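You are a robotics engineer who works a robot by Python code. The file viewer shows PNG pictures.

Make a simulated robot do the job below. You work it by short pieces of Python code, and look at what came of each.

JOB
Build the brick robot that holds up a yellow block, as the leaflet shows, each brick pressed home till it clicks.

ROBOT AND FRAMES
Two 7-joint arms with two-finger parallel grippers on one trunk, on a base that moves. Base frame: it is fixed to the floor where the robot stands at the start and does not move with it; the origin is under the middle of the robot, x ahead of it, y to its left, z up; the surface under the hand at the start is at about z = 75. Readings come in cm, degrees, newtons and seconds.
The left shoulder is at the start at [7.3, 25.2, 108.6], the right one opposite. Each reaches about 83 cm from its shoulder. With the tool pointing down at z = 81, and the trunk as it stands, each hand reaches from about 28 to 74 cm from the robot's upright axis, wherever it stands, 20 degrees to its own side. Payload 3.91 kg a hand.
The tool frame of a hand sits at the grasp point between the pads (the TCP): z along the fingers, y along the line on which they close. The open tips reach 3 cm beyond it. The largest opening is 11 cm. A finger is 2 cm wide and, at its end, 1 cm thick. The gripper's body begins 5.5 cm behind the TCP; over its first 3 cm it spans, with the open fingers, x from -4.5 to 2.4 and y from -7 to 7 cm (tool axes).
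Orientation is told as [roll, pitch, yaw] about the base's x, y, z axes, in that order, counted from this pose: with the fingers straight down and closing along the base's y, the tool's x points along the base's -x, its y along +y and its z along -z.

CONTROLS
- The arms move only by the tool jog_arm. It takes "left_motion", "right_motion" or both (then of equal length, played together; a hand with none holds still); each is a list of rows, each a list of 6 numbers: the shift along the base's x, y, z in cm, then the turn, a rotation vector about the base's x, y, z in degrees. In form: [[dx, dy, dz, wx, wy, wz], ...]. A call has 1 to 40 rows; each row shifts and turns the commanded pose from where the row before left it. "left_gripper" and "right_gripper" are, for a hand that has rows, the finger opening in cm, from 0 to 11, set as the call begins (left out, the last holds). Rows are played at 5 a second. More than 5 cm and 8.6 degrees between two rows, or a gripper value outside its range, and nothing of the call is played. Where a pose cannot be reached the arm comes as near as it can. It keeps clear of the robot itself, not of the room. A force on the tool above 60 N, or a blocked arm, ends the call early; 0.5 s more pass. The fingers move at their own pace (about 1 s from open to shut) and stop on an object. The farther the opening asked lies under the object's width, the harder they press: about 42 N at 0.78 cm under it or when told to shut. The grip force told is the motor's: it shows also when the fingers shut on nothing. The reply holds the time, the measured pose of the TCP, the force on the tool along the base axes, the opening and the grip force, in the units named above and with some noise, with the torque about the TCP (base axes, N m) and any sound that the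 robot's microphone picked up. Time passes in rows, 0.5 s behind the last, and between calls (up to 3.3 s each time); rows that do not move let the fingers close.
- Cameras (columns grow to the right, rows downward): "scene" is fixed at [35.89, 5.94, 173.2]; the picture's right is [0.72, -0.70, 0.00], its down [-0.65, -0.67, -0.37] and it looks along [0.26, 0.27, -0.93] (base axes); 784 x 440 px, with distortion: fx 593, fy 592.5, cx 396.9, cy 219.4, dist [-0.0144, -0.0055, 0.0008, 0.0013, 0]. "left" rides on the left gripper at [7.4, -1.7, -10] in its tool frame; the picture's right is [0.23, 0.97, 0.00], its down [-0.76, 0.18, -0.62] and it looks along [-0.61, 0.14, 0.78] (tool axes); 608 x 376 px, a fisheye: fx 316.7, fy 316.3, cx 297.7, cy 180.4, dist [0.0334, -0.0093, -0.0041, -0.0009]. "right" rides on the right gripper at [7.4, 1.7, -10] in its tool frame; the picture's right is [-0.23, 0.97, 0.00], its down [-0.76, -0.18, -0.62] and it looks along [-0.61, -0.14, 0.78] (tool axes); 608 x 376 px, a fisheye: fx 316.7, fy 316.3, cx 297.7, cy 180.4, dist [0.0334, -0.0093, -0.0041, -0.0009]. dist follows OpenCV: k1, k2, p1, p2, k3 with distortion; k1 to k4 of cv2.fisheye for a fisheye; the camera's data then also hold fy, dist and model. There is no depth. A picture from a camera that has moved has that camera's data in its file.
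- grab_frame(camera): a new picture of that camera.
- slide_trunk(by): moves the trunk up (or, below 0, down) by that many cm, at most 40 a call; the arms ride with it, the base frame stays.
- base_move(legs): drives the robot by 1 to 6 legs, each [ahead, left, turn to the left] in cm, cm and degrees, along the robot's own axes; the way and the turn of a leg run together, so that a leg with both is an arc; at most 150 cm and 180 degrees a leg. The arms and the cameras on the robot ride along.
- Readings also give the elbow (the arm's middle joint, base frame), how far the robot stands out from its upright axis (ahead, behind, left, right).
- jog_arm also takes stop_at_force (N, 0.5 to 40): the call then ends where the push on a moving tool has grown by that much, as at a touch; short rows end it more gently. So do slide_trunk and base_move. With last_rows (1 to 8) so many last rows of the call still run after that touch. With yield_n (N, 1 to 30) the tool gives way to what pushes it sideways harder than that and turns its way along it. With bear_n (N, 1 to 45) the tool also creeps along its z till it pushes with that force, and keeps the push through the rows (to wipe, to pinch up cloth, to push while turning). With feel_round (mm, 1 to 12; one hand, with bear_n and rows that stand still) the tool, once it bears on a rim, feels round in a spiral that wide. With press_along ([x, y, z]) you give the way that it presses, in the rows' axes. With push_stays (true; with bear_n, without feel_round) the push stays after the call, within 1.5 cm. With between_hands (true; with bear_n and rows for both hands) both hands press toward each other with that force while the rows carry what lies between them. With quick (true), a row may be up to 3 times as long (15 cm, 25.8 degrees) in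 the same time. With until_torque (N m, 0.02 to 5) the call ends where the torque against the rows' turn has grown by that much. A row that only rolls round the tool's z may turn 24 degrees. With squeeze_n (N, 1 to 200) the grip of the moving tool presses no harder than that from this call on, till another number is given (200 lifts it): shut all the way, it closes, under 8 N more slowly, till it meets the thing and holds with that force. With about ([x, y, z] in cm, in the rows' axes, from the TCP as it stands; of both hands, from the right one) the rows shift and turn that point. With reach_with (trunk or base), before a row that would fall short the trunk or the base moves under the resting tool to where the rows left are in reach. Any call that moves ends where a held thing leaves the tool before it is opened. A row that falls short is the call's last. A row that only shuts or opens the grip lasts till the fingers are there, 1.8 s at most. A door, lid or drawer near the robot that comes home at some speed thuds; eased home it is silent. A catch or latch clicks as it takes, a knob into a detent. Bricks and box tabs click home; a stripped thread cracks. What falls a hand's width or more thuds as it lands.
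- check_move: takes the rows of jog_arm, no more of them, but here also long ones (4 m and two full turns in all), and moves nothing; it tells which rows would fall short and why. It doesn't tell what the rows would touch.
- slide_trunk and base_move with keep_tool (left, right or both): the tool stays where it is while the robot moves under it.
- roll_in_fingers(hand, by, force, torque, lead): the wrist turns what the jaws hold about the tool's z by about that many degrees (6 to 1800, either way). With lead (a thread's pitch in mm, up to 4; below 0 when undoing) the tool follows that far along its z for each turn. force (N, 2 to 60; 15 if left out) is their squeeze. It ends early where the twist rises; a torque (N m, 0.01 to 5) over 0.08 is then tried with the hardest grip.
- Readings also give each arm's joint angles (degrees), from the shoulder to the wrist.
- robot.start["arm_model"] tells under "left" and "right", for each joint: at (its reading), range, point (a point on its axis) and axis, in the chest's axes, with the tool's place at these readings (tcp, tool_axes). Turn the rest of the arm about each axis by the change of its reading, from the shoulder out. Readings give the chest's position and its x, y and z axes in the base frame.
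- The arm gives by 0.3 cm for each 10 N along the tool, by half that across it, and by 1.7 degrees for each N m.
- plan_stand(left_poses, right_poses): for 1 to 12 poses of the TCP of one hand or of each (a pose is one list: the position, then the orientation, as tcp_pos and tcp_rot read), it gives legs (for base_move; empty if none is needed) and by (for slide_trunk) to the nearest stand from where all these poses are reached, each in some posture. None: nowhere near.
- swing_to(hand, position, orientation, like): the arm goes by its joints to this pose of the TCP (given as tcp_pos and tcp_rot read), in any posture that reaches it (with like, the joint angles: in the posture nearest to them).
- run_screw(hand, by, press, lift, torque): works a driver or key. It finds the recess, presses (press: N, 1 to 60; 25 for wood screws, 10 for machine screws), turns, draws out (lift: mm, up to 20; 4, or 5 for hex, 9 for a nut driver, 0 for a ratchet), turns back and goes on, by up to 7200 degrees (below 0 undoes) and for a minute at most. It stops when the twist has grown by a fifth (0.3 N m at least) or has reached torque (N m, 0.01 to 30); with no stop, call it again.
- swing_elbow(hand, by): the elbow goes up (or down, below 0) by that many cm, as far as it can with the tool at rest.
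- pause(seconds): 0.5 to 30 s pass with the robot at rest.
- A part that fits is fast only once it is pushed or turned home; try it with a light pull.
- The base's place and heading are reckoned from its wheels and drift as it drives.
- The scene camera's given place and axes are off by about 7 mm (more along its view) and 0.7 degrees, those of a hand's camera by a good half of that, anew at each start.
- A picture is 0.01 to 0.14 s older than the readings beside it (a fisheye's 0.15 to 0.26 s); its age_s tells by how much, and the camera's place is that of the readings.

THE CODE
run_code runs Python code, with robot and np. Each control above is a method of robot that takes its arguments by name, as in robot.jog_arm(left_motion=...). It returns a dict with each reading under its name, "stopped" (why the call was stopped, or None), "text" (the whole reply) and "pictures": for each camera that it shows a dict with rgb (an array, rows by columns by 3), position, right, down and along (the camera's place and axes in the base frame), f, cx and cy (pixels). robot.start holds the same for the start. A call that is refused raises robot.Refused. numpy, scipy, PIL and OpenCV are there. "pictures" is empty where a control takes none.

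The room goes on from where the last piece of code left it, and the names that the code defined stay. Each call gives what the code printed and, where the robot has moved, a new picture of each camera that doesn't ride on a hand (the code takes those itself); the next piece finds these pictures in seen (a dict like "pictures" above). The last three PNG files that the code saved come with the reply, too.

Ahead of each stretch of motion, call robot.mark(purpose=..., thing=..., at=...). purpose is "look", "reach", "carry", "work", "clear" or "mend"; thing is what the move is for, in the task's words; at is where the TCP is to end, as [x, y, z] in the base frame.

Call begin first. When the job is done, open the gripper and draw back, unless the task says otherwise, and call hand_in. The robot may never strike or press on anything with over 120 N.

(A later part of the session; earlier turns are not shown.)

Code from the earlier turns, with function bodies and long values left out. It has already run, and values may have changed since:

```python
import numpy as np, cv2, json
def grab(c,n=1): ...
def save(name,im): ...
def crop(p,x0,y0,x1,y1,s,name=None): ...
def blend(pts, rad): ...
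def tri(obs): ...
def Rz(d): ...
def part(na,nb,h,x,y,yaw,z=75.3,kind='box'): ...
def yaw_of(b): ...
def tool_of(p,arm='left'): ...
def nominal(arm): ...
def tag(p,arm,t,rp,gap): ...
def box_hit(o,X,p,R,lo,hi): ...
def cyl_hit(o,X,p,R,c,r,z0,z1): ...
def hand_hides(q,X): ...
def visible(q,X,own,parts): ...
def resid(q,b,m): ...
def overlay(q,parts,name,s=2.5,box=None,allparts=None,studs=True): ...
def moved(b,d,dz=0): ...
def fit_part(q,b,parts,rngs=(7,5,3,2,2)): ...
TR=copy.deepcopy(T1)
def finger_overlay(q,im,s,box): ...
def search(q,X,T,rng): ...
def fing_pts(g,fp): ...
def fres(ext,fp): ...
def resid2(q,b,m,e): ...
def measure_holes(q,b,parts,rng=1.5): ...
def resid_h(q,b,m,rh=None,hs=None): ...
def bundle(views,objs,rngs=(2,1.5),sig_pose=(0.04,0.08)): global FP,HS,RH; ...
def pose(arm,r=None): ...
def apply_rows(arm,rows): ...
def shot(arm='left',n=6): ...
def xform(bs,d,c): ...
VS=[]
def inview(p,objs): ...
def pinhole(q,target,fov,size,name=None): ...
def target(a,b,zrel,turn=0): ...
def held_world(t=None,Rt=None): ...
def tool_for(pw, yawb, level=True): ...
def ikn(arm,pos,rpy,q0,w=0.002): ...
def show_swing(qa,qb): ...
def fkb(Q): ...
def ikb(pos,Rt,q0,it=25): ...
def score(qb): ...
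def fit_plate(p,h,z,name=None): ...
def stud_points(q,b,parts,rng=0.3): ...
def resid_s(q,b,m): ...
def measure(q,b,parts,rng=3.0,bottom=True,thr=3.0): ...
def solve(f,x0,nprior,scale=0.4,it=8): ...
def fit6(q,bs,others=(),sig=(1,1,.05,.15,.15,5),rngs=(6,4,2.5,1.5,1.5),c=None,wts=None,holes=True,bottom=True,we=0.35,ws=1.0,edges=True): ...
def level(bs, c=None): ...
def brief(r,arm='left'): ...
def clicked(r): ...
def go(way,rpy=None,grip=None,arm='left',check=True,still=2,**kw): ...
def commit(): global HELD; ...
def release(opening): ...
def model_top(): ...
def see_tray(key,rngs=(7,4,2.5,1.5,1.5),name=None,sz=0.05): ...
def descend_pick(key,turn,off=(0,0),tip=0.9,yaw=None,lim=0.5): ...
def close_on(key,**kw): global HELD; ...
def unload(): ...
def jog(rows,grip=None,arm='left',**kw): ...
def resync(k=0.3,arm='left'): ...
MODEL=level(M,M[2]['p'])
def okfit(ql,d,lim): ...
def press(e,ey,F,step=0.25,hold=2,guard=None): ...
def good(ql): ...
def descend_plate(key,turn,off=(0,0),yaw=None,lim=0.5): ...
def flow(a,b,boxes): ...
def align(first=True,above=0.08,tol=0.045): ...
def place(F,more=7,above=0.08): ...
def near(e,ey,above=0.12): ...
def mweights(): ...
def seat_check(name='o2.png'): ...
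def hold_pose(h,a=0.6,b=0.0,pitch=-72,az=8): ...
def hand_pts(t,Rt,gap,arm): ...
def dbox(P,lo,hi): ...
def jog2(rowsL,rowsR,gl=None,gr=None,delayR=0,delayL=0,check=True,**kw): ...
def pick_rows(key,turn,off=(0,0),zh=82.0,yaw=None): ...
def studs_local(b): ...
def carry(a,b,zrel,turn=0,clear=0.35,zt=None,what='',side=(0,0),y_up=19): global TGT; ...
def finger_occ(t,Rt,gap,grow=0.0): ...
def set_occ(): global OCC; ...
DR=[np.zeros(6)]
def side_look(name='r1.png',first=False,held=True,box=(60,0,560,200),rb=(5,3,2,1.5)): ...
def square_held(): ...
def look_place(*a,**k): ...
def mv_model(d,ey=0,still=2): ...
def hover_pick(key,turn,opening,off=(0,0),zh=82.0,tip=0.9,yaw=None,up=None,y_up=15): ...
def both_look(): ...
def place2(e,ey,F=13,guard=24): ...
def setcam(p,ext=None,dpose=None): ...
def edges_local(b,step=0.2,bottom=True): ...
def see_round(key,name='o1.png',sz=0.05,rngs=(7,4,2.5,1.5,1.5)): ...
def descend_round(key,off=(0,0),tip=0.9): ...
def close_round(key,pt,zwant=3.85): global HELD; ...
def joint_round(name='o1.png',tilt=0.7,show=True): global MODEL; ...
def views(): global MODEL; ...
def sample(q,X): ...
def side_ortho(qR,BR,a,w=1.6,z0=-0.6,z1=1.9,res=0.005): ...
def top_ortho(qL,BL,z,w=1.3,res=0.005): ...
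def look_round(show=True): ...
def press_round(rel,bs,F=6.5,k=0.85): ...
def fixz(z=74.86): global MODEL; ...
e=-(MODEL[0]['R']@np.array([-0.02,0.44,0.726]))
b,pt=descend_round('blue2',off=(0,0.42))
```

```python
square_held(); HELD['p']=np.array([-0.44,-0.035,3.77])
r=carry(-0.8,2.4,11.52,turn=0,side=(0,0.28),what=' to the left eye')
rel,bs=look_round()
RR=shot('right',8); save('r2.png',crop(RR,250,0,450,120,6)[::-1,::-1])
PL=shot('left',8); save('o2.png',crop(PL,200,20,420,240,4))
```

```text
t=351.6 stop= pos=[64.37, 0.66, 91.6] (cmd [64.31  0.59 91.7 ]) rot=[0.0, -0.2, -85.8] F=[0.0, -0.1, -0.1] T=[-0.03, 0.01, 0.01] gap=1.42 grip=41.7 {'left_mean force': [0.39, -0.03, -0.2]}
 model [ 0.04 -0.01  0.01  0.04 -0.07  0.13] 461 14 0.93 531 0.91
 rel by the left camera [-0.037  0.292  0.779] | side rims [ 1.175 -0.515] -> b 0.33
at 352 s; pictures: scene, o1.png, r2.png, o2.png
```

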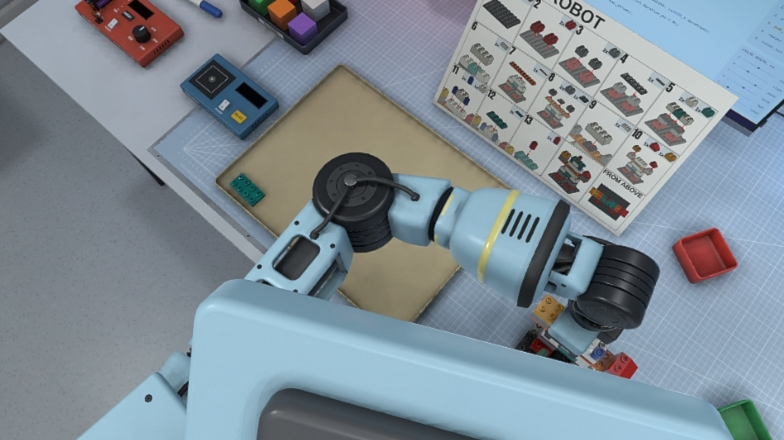

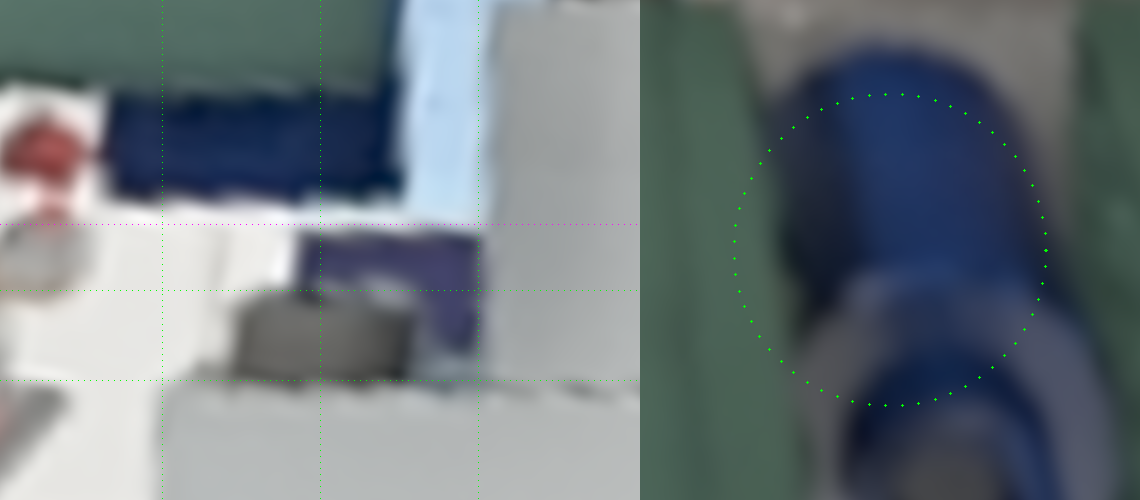

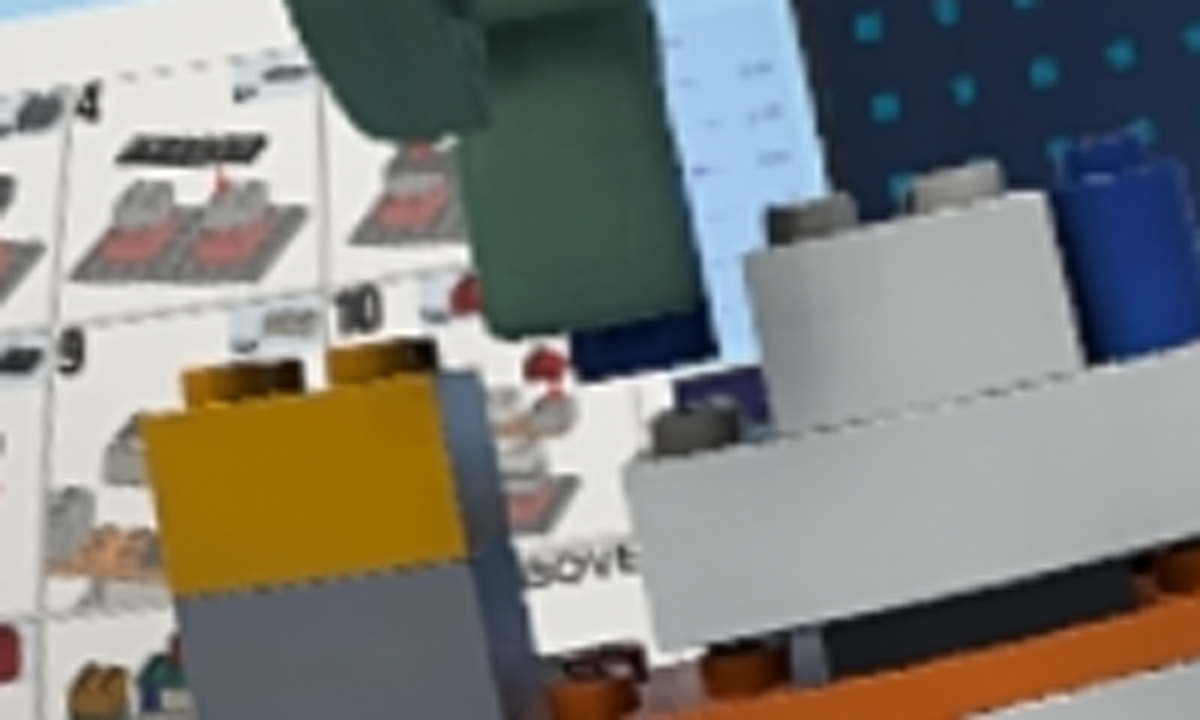

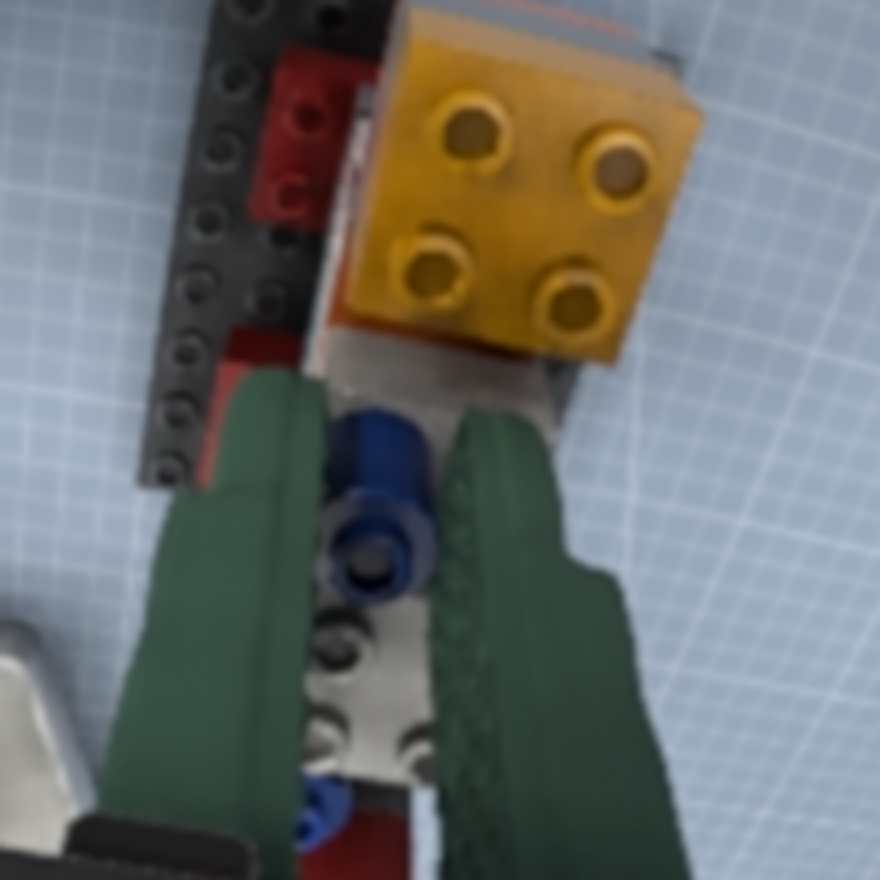

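```python
HELD['p']=np.array([-0.397,-0.035,3.65])
hb=held_world(); pw,Rw=target(*TGT); e=pw-hb['p']+MODEL[0]['R']@[0,0.01,0]; print(e)
near(e,0,0.08); rel,bs=look_round()
```

```text
[ 0.06264414 -0.32113465 -0.89863513]
t=352.5 stop= pos=[64.35, 0.25, 91.3] (cmd [64.37  0.27 91.32]) rot=[0.0, -0.2, -85.8] F=[-0.2, -0.4, 0.4] T=[-0.01, 0.0, -0.01] gap=1.42 grip=41.7 {'left_mean force': [0.02, -0.09, 0.45]}
 model [ 0.08 -0.01 -0.08 -0.01 -0.02 -0.07] 464 14 0.97 533 0.89
 rel by the left camera [-0.075  0.026  0.595] | side rims [ 0.895 -0.815] -> b 0.04
at 353 s; pictures: scene, o1.png
```

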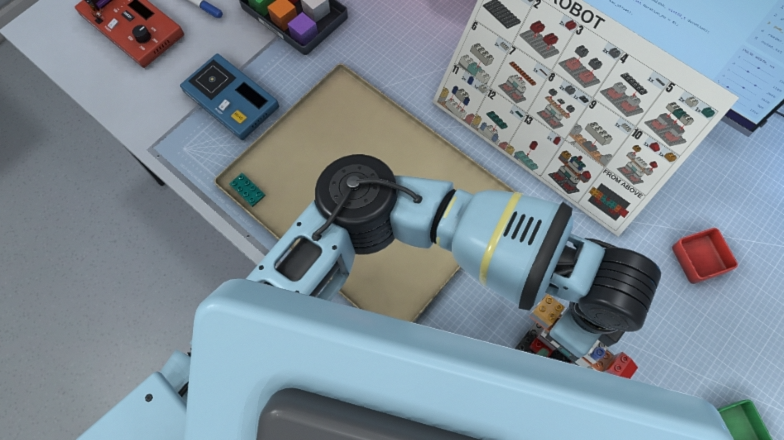

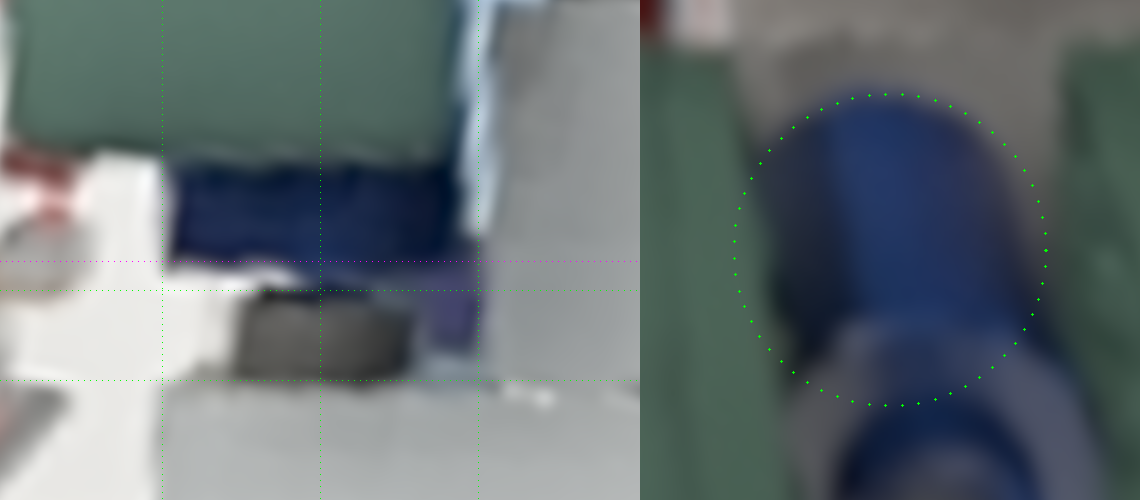

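```python
r=mv_model([0.07,-0.01,-0.05]); rel,bs=look_round()
```

```text
t=353.2 stop= pos=[64.35, 0.31, 91.2] (cmd [64.44  0.27 91.27]) rot=[0.0, -0.2, -85.8] F=[0.4, -1.0, 0.2] T=[-0.02, -0.03, -0.01] gap=1.42 grip=41.9 {'left_mean force': [0.18, -0.27, 0.08]}
 model [-0.09 -0.   -0.01  0.06 -0.07  0.08] 468 14 0.95 531 0.89
 rel by the left camera [0.086 0.015 0.559] | side rims [ 0.89  -0.815] -> b 0.038
at 353 s; pictures: scene, o1.png
```

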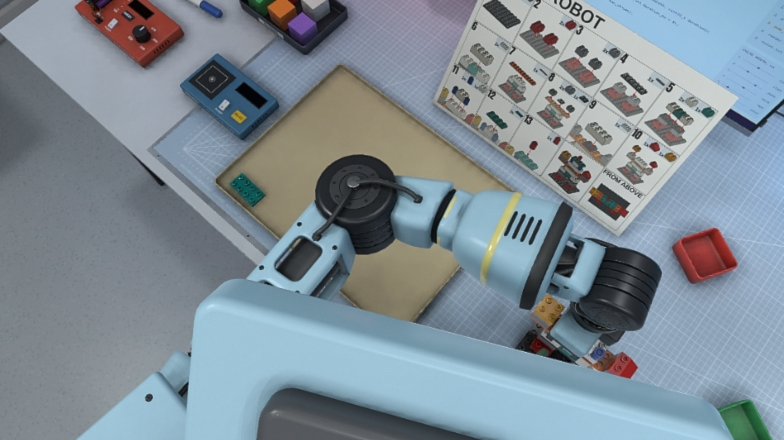

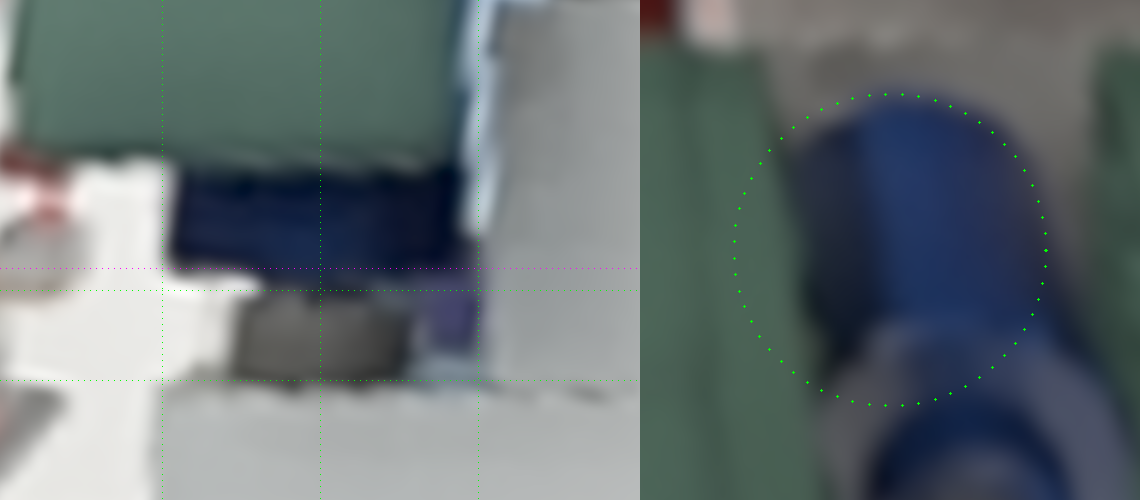

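```python
robot.mark(purpose='work',thing='press the blue round brick home',at=[64.4,0.3,90.7])
Rm=MODEL[0]['R']; rows=[[*(Rm@d),0,0,0] for d in ([-0.045,-0.005,-0.08],[-0.015,0,-0.1],[-0.01,0,-0.1],[0,0,-0.14],[0,0,-0.15],[0,0,-0.15],[0,0,-0.15])]+[[0]*6]*2
r=jog(rows,stop_at_force=11); print(clicked(r))
M0=[dict(b) for b in MODEL]; D0=DR[0].copy(); rel,bs=look_round()
if clicked(r): MODEL=M0; DR[0]=D0
```

```text
t=355.0 stop=stopped in row 7 (left hand): the force on the tool changed by as much as was asked; the commanded pose now li pos=[64.46, 0.42, 91.22] (cmd [64.46  0.42 91.22]) rot=[0.0, -0.2, -85.8] F=[-0.3, 0.4, 0.3] T=[-0.04, -0.01, -0.02] gap=1.42 grip=42.1 
False
 model [ 0.05  0.13  0.05 -0.07 -0.09 -0.05] 467 14 0.95 537 0.89
 rel by the left camera [0.059 0.03  0.468] | side rims [ 0.895 -0.835] -> b 0.03
at 355 s; pictures: scene, o1.png
```

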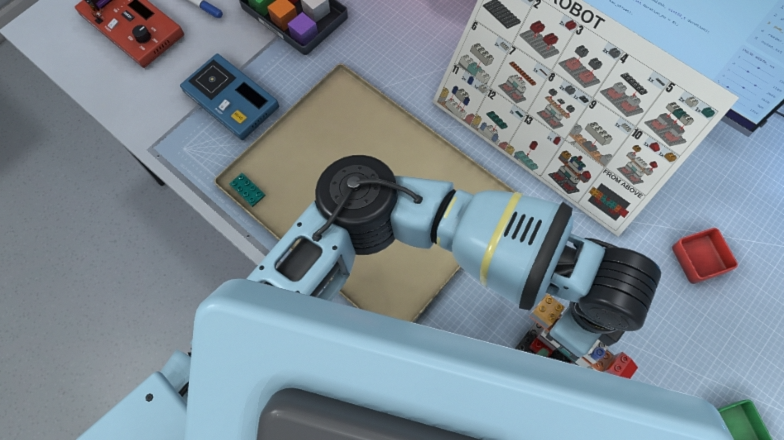

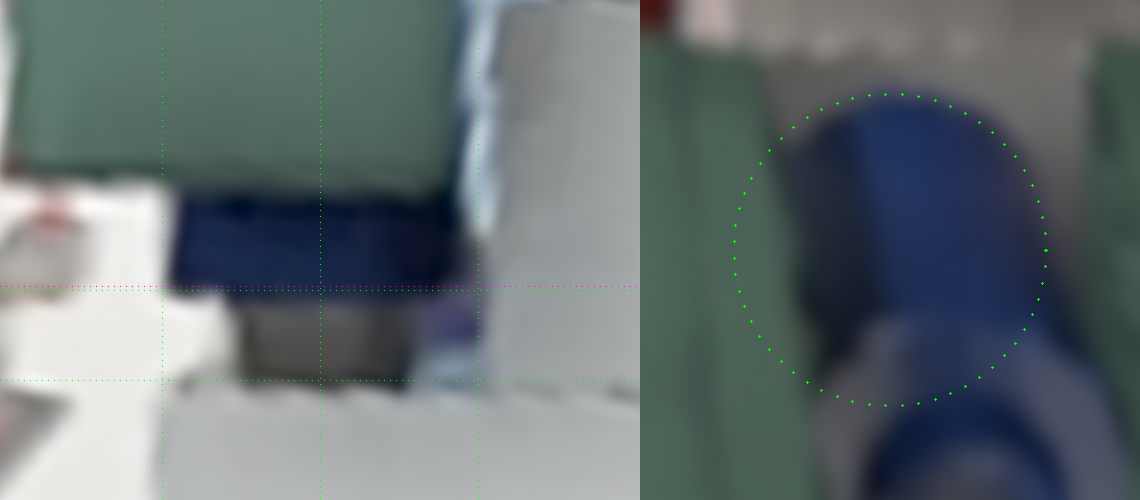

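```python
robot.mark(purpose='mend',thing='blue round brick: line it up with its stud',at=[64.4,0.35,91.2])
w=MODEL[0]['R']@[-0.06,-0.02,0]
r=jog([[w[0],w[1],0.04,0,0,0]]+[[0]*6]*2); rel,bs=look_round()
```

```text
t=355.7 stop= pos=[64.36, 0.21, 91.1] (cmd [64.4   0.4  91.26]) rot=[0.0, -0.2, -85.8] F=[0.5, 0.1, 0.6] T=[0.04, 0.0, 0.02] gap=1.42 grip=41.6 {'left_mean force': [-0.08, 0.02, -0.27]}
 model [ 0.06  0.04  0.03 -0.08 -0.02  0.01] 464 14 0.95 530 0.9
 rel by the left camera [-0.063 -0.029  0.475] | side rims [ 0.855 -0.89 ] -> b -0.017
at 356 s; pictures: scene, o1.png
```

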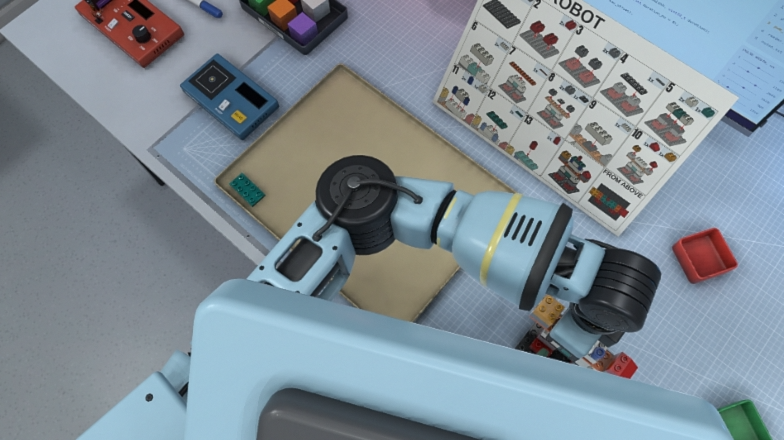

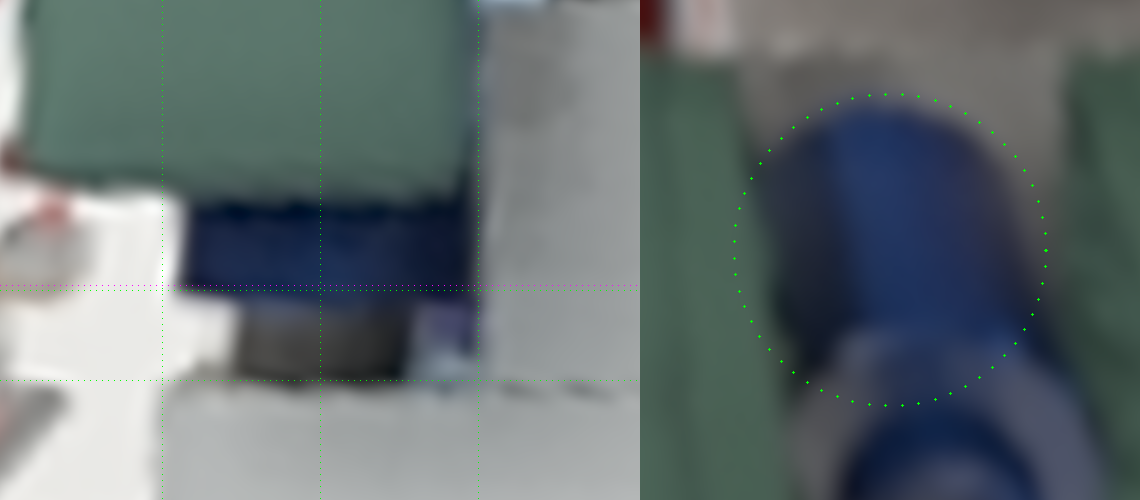

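```python
robot.mark(purpose='work',thing='press the blue round brick home',at=[64.4,0.3,90.7])
Rm=MODEL[0]['R']; rows=[[*(Rm@d),0,0,0] for d in ([0,0.0,-0.14],[0.02,0.012,-0.03],[0.02,0.008,-0.03],[0.015,0,-0.04],[0,0,-0.11],[0,0,-0.15],[0,0,-0.15],[0,0,-0.15])]+[[0]*6]*2
r=jog(rows,stop_at_force=11); print(clicked(r))
M0=[dict(b) for b in MODEL]; D0=DR[0].copy(); rel,bs=look_round()
if clicked(r): MODEL=M0; DR[0]=D0
```

```text
t=357.9 stop= pos=[64.33, 0.4, 90.74] (cmd [64.46  0.42 90.46]) rot=[0.1, -0.3, -85.9] F=[0.2, 1.0, 6.1] T=[-0.02, -0.01, 0.01] gap=1.42 grip=41.3 {'left_mean force': [0.23, 0.16, 6.96], 'heard': 'click'}
True
 model [-0.    0.01 -0.27 -0.04 -0.09  0.06] 453 14 0.91 521 0.9
 rel by the left camera [-0.007 -0.023 -0.056] | side rims [ 0.865 -0.92 ] -> b -0.027
at 358 s; pictures: scene, o1.png
```

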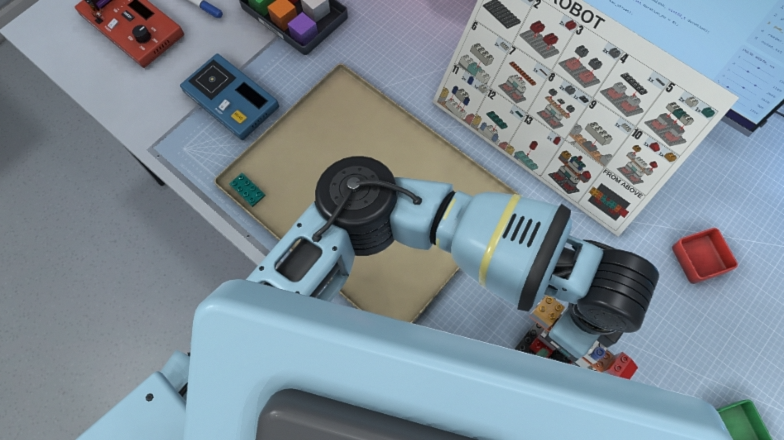

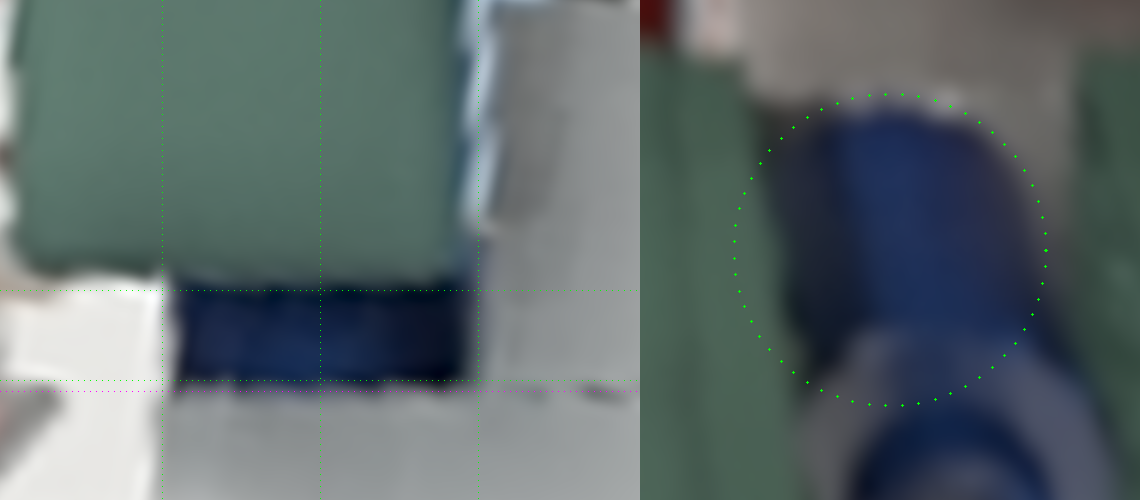

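```python
def ortho2(q,z,x0=42,x1=53,y0=51,y1=64,res=0.02):
    xs=np.arange(x1,x0,-res); ys=np.arange(y1,y0,-res); X,Y=np.meshgrid(xs,ys,indexing='ij')
    im=np.clip(sample(q,np.stack([X,Y,0*X+z],-1)),0,255); im=((im/255)**0.8*255).astype(np.uint8).copy()
    for x in range(int(x0)+1,int(x1)):
        i=int((x1-x)/res); im[i,::10]=(255,255,0); cv2.putText(im,str(x),(2,i-2),0,0.4,(255,255,0))
    for y in range(int(y0)+1,int(y1)):
        j=int((y1-y)/res); im[::10,j]=(255,255,0); cv2.putText(im,str(y),(j+2,12),0,0.4,(255,255,0))
    return im
print([v['tcp'].round(1) for v in VS[-4:]])
qv=setcam(VS[-2])
save('o1.png',np.hstack([ortho2(qv,75.17),ortho2(qv,76.35)]))
S=grab('scene',8)
save('o2.png',np.hstack([ortho2(S,75.17+0.64),ortho2(S,76.35)]))
```

```text
[array([60.2, 27.4, 82. ]), array([54.3, 38.8, 82. ]), array([48.1, 49.2, 81.9]), array([48.8, 43.8, 82. ])]
at 358 s; pictures: o1.png, o2.png
```

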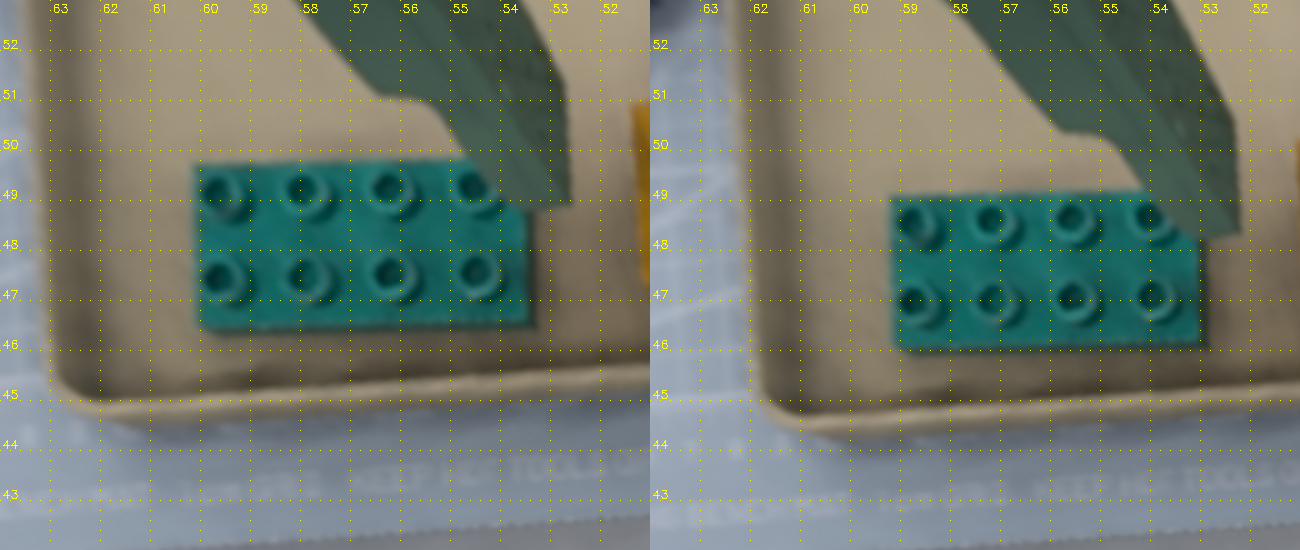

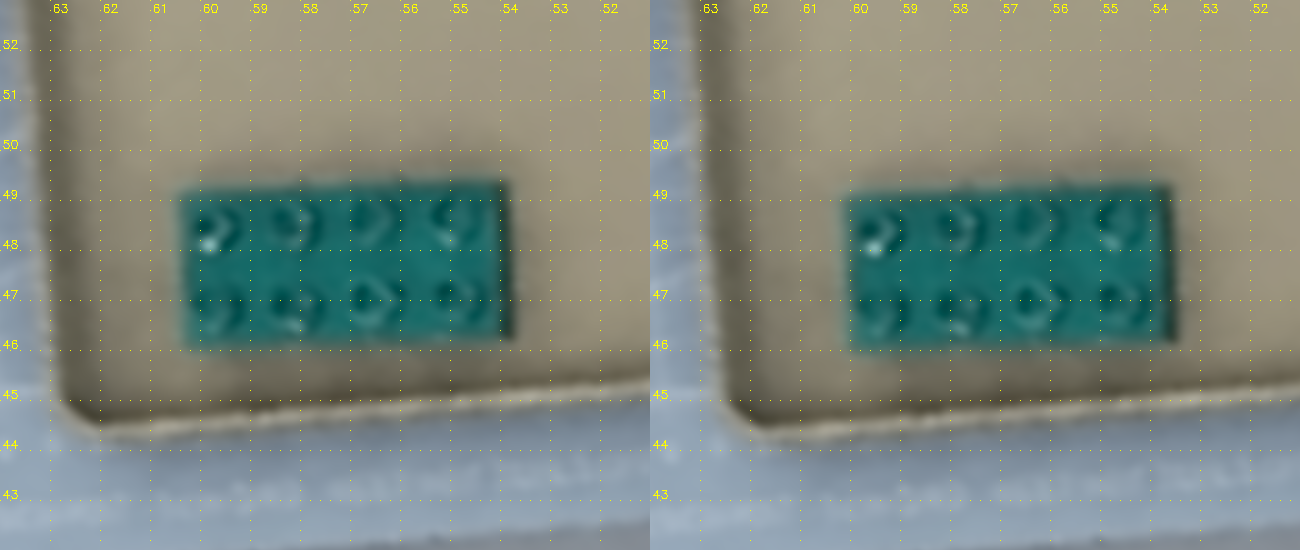

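```python
unload(); r=release(2.6)
TR['teal24']['p']=np.array([47.82,56.38,75.17])
hover_pick('teal24',0,7.3,zh=81.5)
p,b,d,ql=see_tray('teal24',name='o1.png',sz=0.1)
qv=setcam(p); save('o2.png',np.hstack([ortho2(qv,75.17),ortho2(qv,76.35)]))
RR=shot('right',8); save('r2.png',crop(RR,200,0,450,130,5)[::-1,::-1])
```

```text
t=358.6 stop= pos=[64.34, 0.4, 90.75] (cmd [64.46  0.42 90.77]) rot=[0.0, -0.3, -85.9] F=[0.4, -0.3, 0.3] T=[-0.01, -0.02, -0.01] gap=1.42 grip=42.0 
t=359.2 stop= pos=[64.33, 0.4, 90.74] (cmd [64.46  0.42 90.77]) rot=[0.0, -0.3, -85.9] F=[0.0, 0.4, -0.3] T=[0.02, -0.03, -0.02] gap=2.61 grip=0.0 {'left_mean force': [-0.19, -0.14, 0.54]}
t=361.1 stop= pos=[63.86, 4.83, 95.2] (cmd [63.94  4.96 95.19]) rot=[0.0, -0.2, -85.9] F=[-0.4, -0.5, 0.3] T=[0.0, -0.04, 0.0] gap=2.61 grip=0.1 
t=366.6 stop= pos=[47.72, 56.33, 81.66] (cmd [47.82 56.38 81.5 ]) rot=[-0.3, 0.1, 1.5] F=[0.0, -0.3, -0.2] T=[0.04, 0.0, 0.02] gap=7.28 grip=0.0 {'left_mean force': [0.14, 0.03, -0.11]}
 see teal24 [47.96 56.33 75.17] 1.2 d [ 0.14 -0.05  0.   -0.    0.   -0.16] {'rms': 0.25, 'n': 78, 'ns': 8, 'srms': 0.27, 'sd': array([0.022, 0.009, 0.042, 0.05 , 0.05 , 0.25 ]), 'inl': 0.97}
at 367 s; pictures: scene, o1.png, o2.png, r2.png
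```

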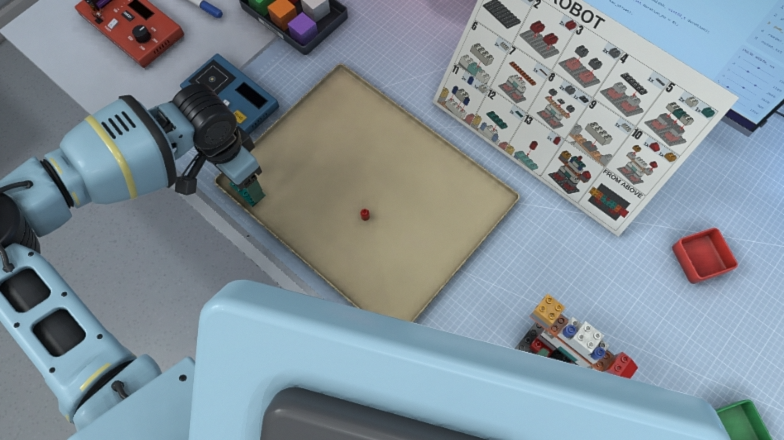

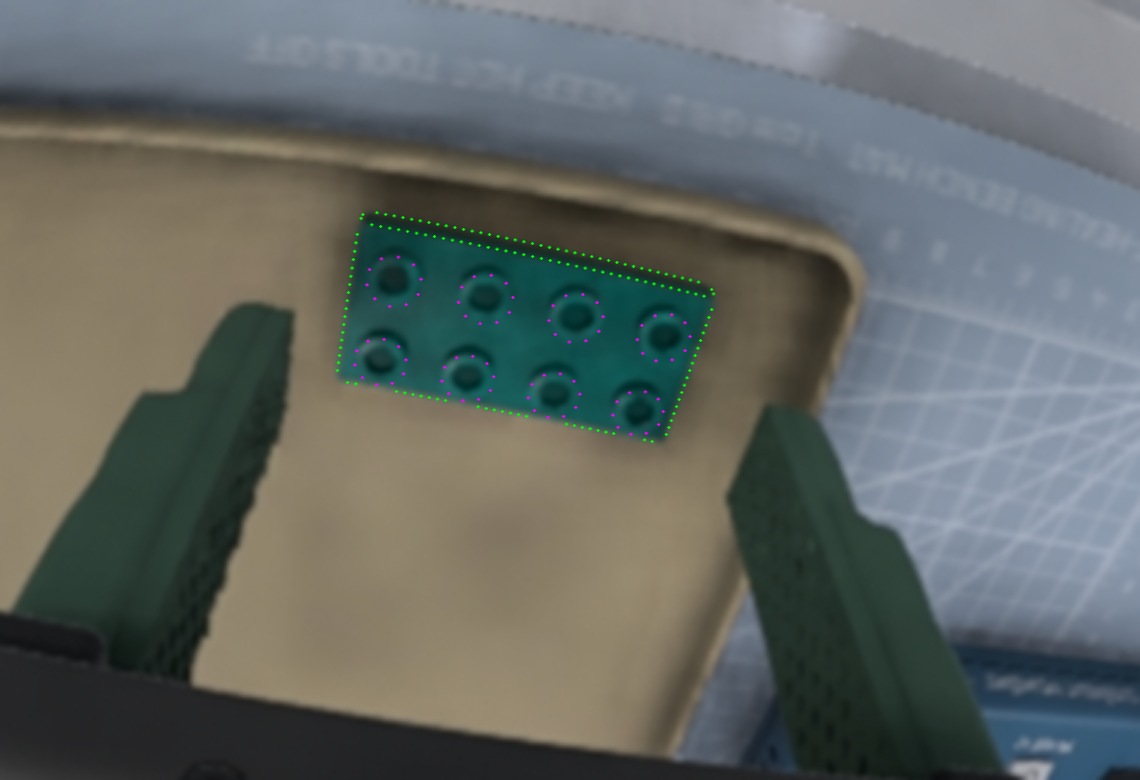

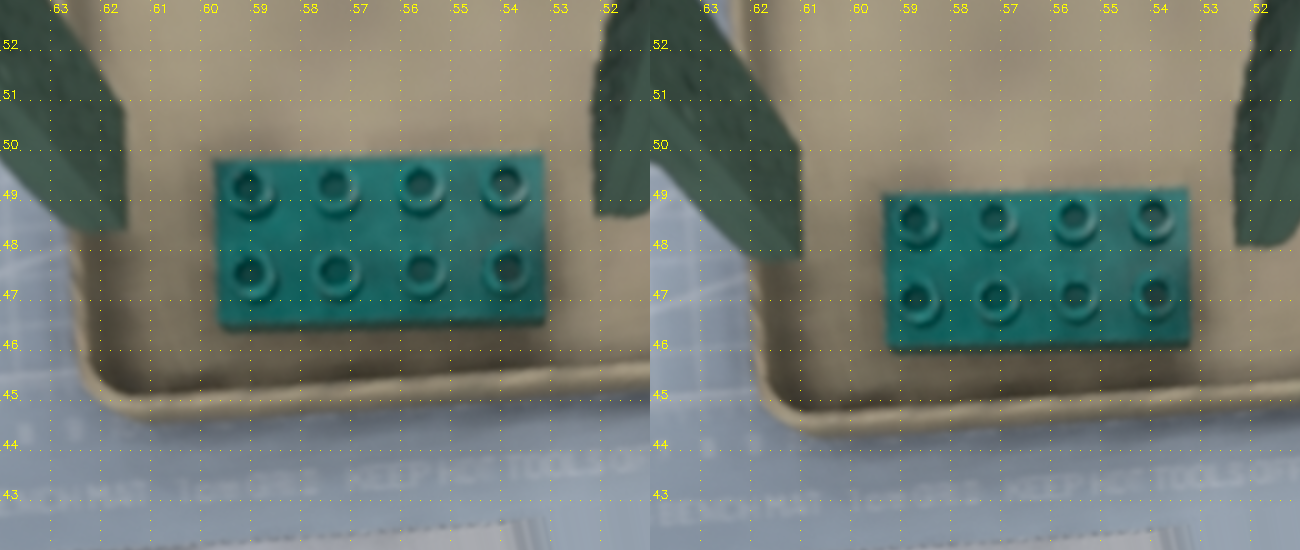

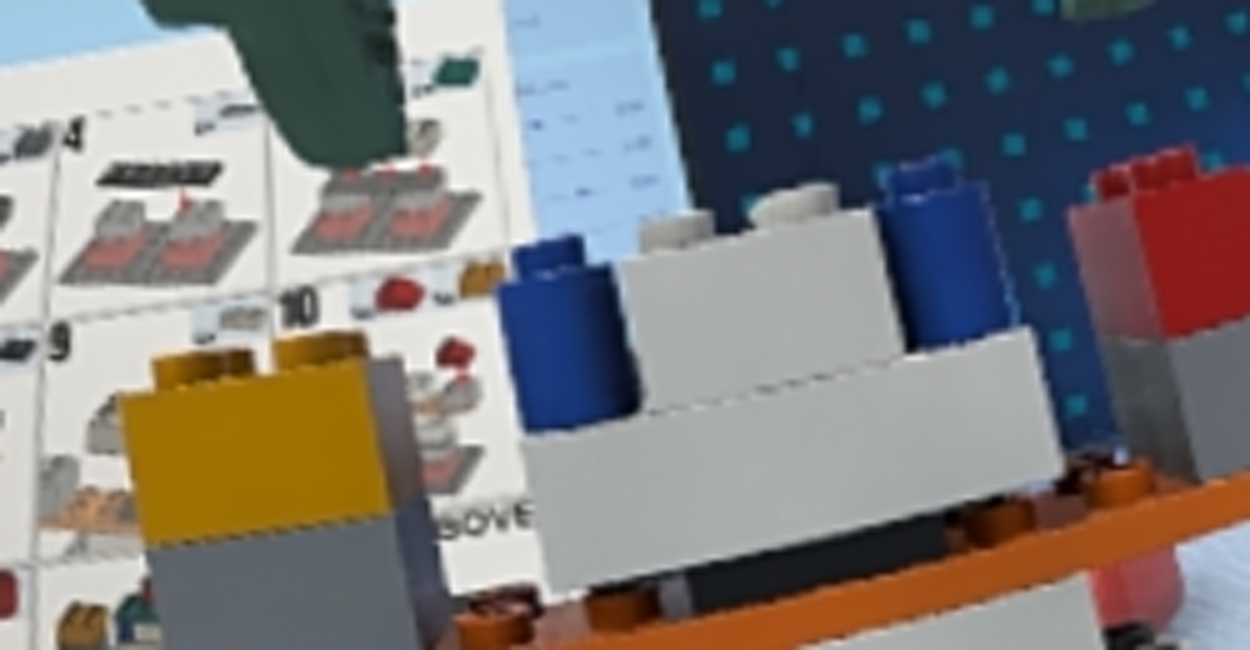

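```python
descend_plate('teal24',0); close_on('teal24'); print(HELD['R'].round(3))
```

```text
see teal24 [47.96 56.33 75.17] 1.2 d [ 0.14 -0.05  0.   -0.    0.   -0.15] {'rms': 0.25, 'n': 78, 'ns': 8, 'srms': 0.27, 'sd': array([0.022, 0.009, 0.042, 0.05 , 0.05 , 0.249]), 'inl': 0.98}
t=369.3 stop=stopped in row 10 (left hand): the force on the tool changed by as much as was asked; the commanded pose now l pos=[47.9, 56.27, 78.44] (cmd [47.9  56.27 78.44]) rot=[-0.2, 0.2, 1.5] F=[-0.6, 0.3, 0.4] T=[0.06, 0.0, 0.01] gap=7.28 grip=0.0 
 see teal24 [47.86 56.34 75.2 ] 1.4 d [-0.1   0.01  0.03 -0.    0.    0.22] {'rms': 0.23, 'n': 102, 'ns': 8, 'srms': 0.38, 'sd': array([0.019, 0.008, 0.031, 0.05 , 0.05 , 0.212]), 'inl': 0.96}
 floor at tool z 3.238
t=370.3 stop= pos=[47.91, 56.26, 78.45] (cmd [47.9  56.27 78.44]) rot=[-0.2, 0.1, 1.0] F=[-0.7, 0.7, 0.2] T=[-0.01, 0.03, 0.01] gap=6.28 grip=42.5 {'left_mean force': [-0.15, -0.29, 0.2]}
 held [0.016 0.007 3.244] d [ 0.01  0.01 -0.01 -0.03 -0.03  0.18] {'rms': 0.23, 'n': 80, 'ns': 8, 'srms': 0.47, 'sd': array([0.022, 0.011, 0.037, 0.284, 0.267, 0.256]), 'inl': 0.96}
[[-1.     0.003  0.004]
 [ 0.003  1.    -0.003]
 [-0.004 -0.003 -1.   ]]
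at 370 s; pictures: scene, o1.png, o2.png
```

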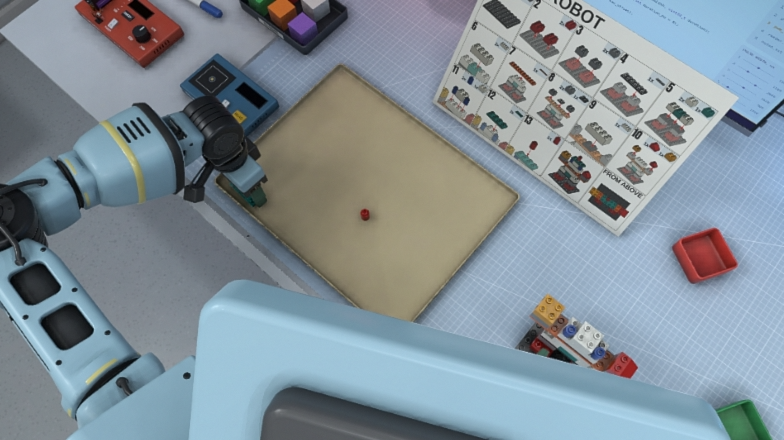

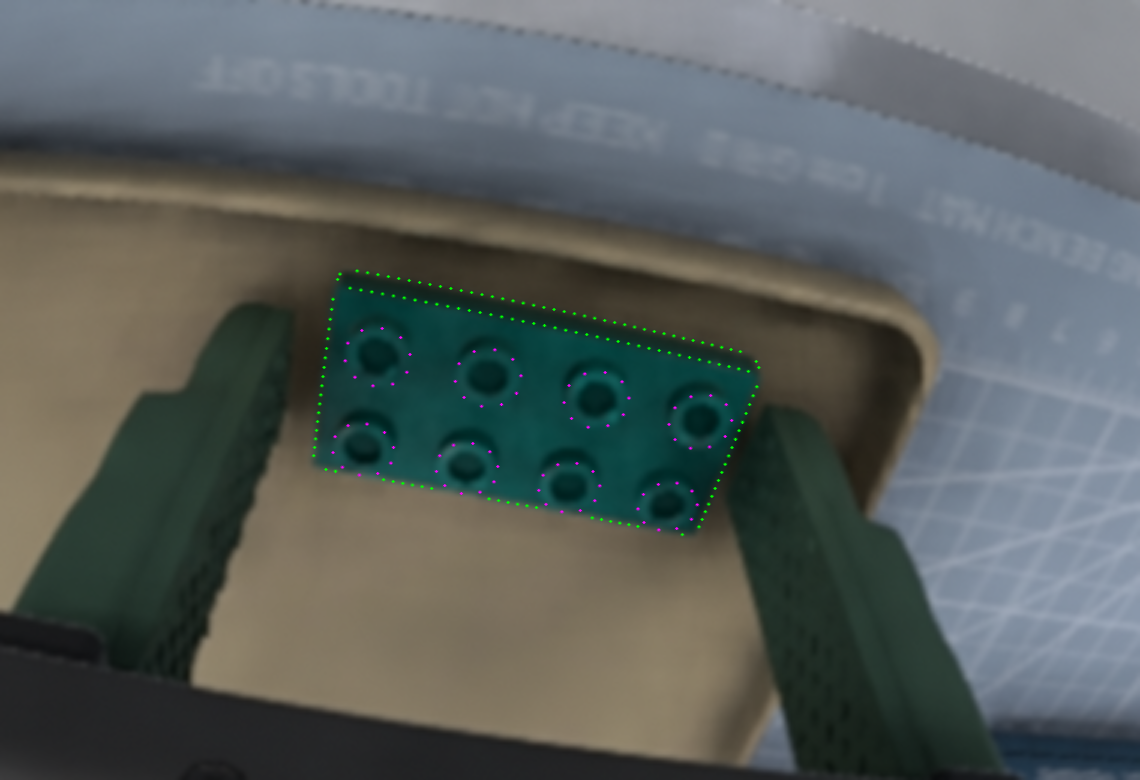

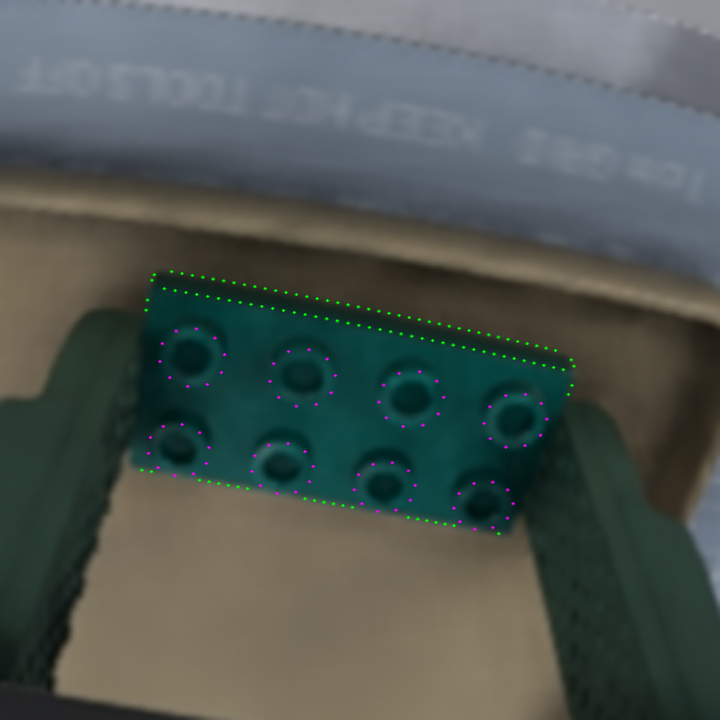

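```python
square_held(); HELD['p']=np.array([0.016,0.0,3.24])
r=carry(0,0,13.44,turn=0,what=' onto the head'); set_occ()
e,ey,ql,P=look_place(rngs=(7,5,3,2,1.5,1.5),sigm=(.5,.5,.2,.25,.25,1.5),box=(140,0,470,250))
rel=side_look(box=(200,0,450,150))
```

```text
t=375.2 stop= pos=[65.35, -2.46, 93.1] (cmd [65.45 -2.31 93.08]) rot=[0.0, -0.2, 3.7] F=[0.1, -0.5, 0.6] T=[0.03, -0.02, 0.02] gap=6.28 grip=42.0 {'left_mean force': [0.33, -0.06, -0.23]}
 model d [ 0.04  0.06 -0.11 -0.04  0.07  0.43] {'rms': 0.23, 'n': 912, 'ns': 14, 'srms': 0.19, 'sd': array([0.011, 0.01 , 0.021, 0.122, 0.134, 0.098]), 'inl': 0.96}
 held [0.008 0.023 3.24 ] d [ 0.01  0.02 -0.   -0.    0.03 -0.03] {'rms': 0.29, 'n': 79, 'ns': 6, 'srms': 0.5, 'sd': array([0.011, 0.01 , 0.012, 0.147, 0.146, 0.237]), 'inl': 0.91}
 to go [ 0.032  0.033 -0.898] yaw 0.46 | plate [65.47 -2.26 74.86] 4.72
 side: brick vs seat [-0.038 -0.045  0.936] dh [-0.   -0.02  0.04 -0.03 -0.   -0.  ] {'rms': 0.29, 'n': 62, 'ns': 0, 'srms': 0, 'sd': array([0.028, 0.015, 0.007, 0.165, 0.1  , 0.1  ]), 'inl': 0.92}
 side: model [-0.21  0.25 -0.04  0.06 -0.06 -0.45] {'rms': 0.34, 'n': 577, 'ns': 0, 'srms': 0, 'sd': array([0.012, 0.004, 0.003, 0.027, 0.128, 0.107]), 'inl': 0.92}
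at 375 s; pictures: scene, o1.png, r1.png
```

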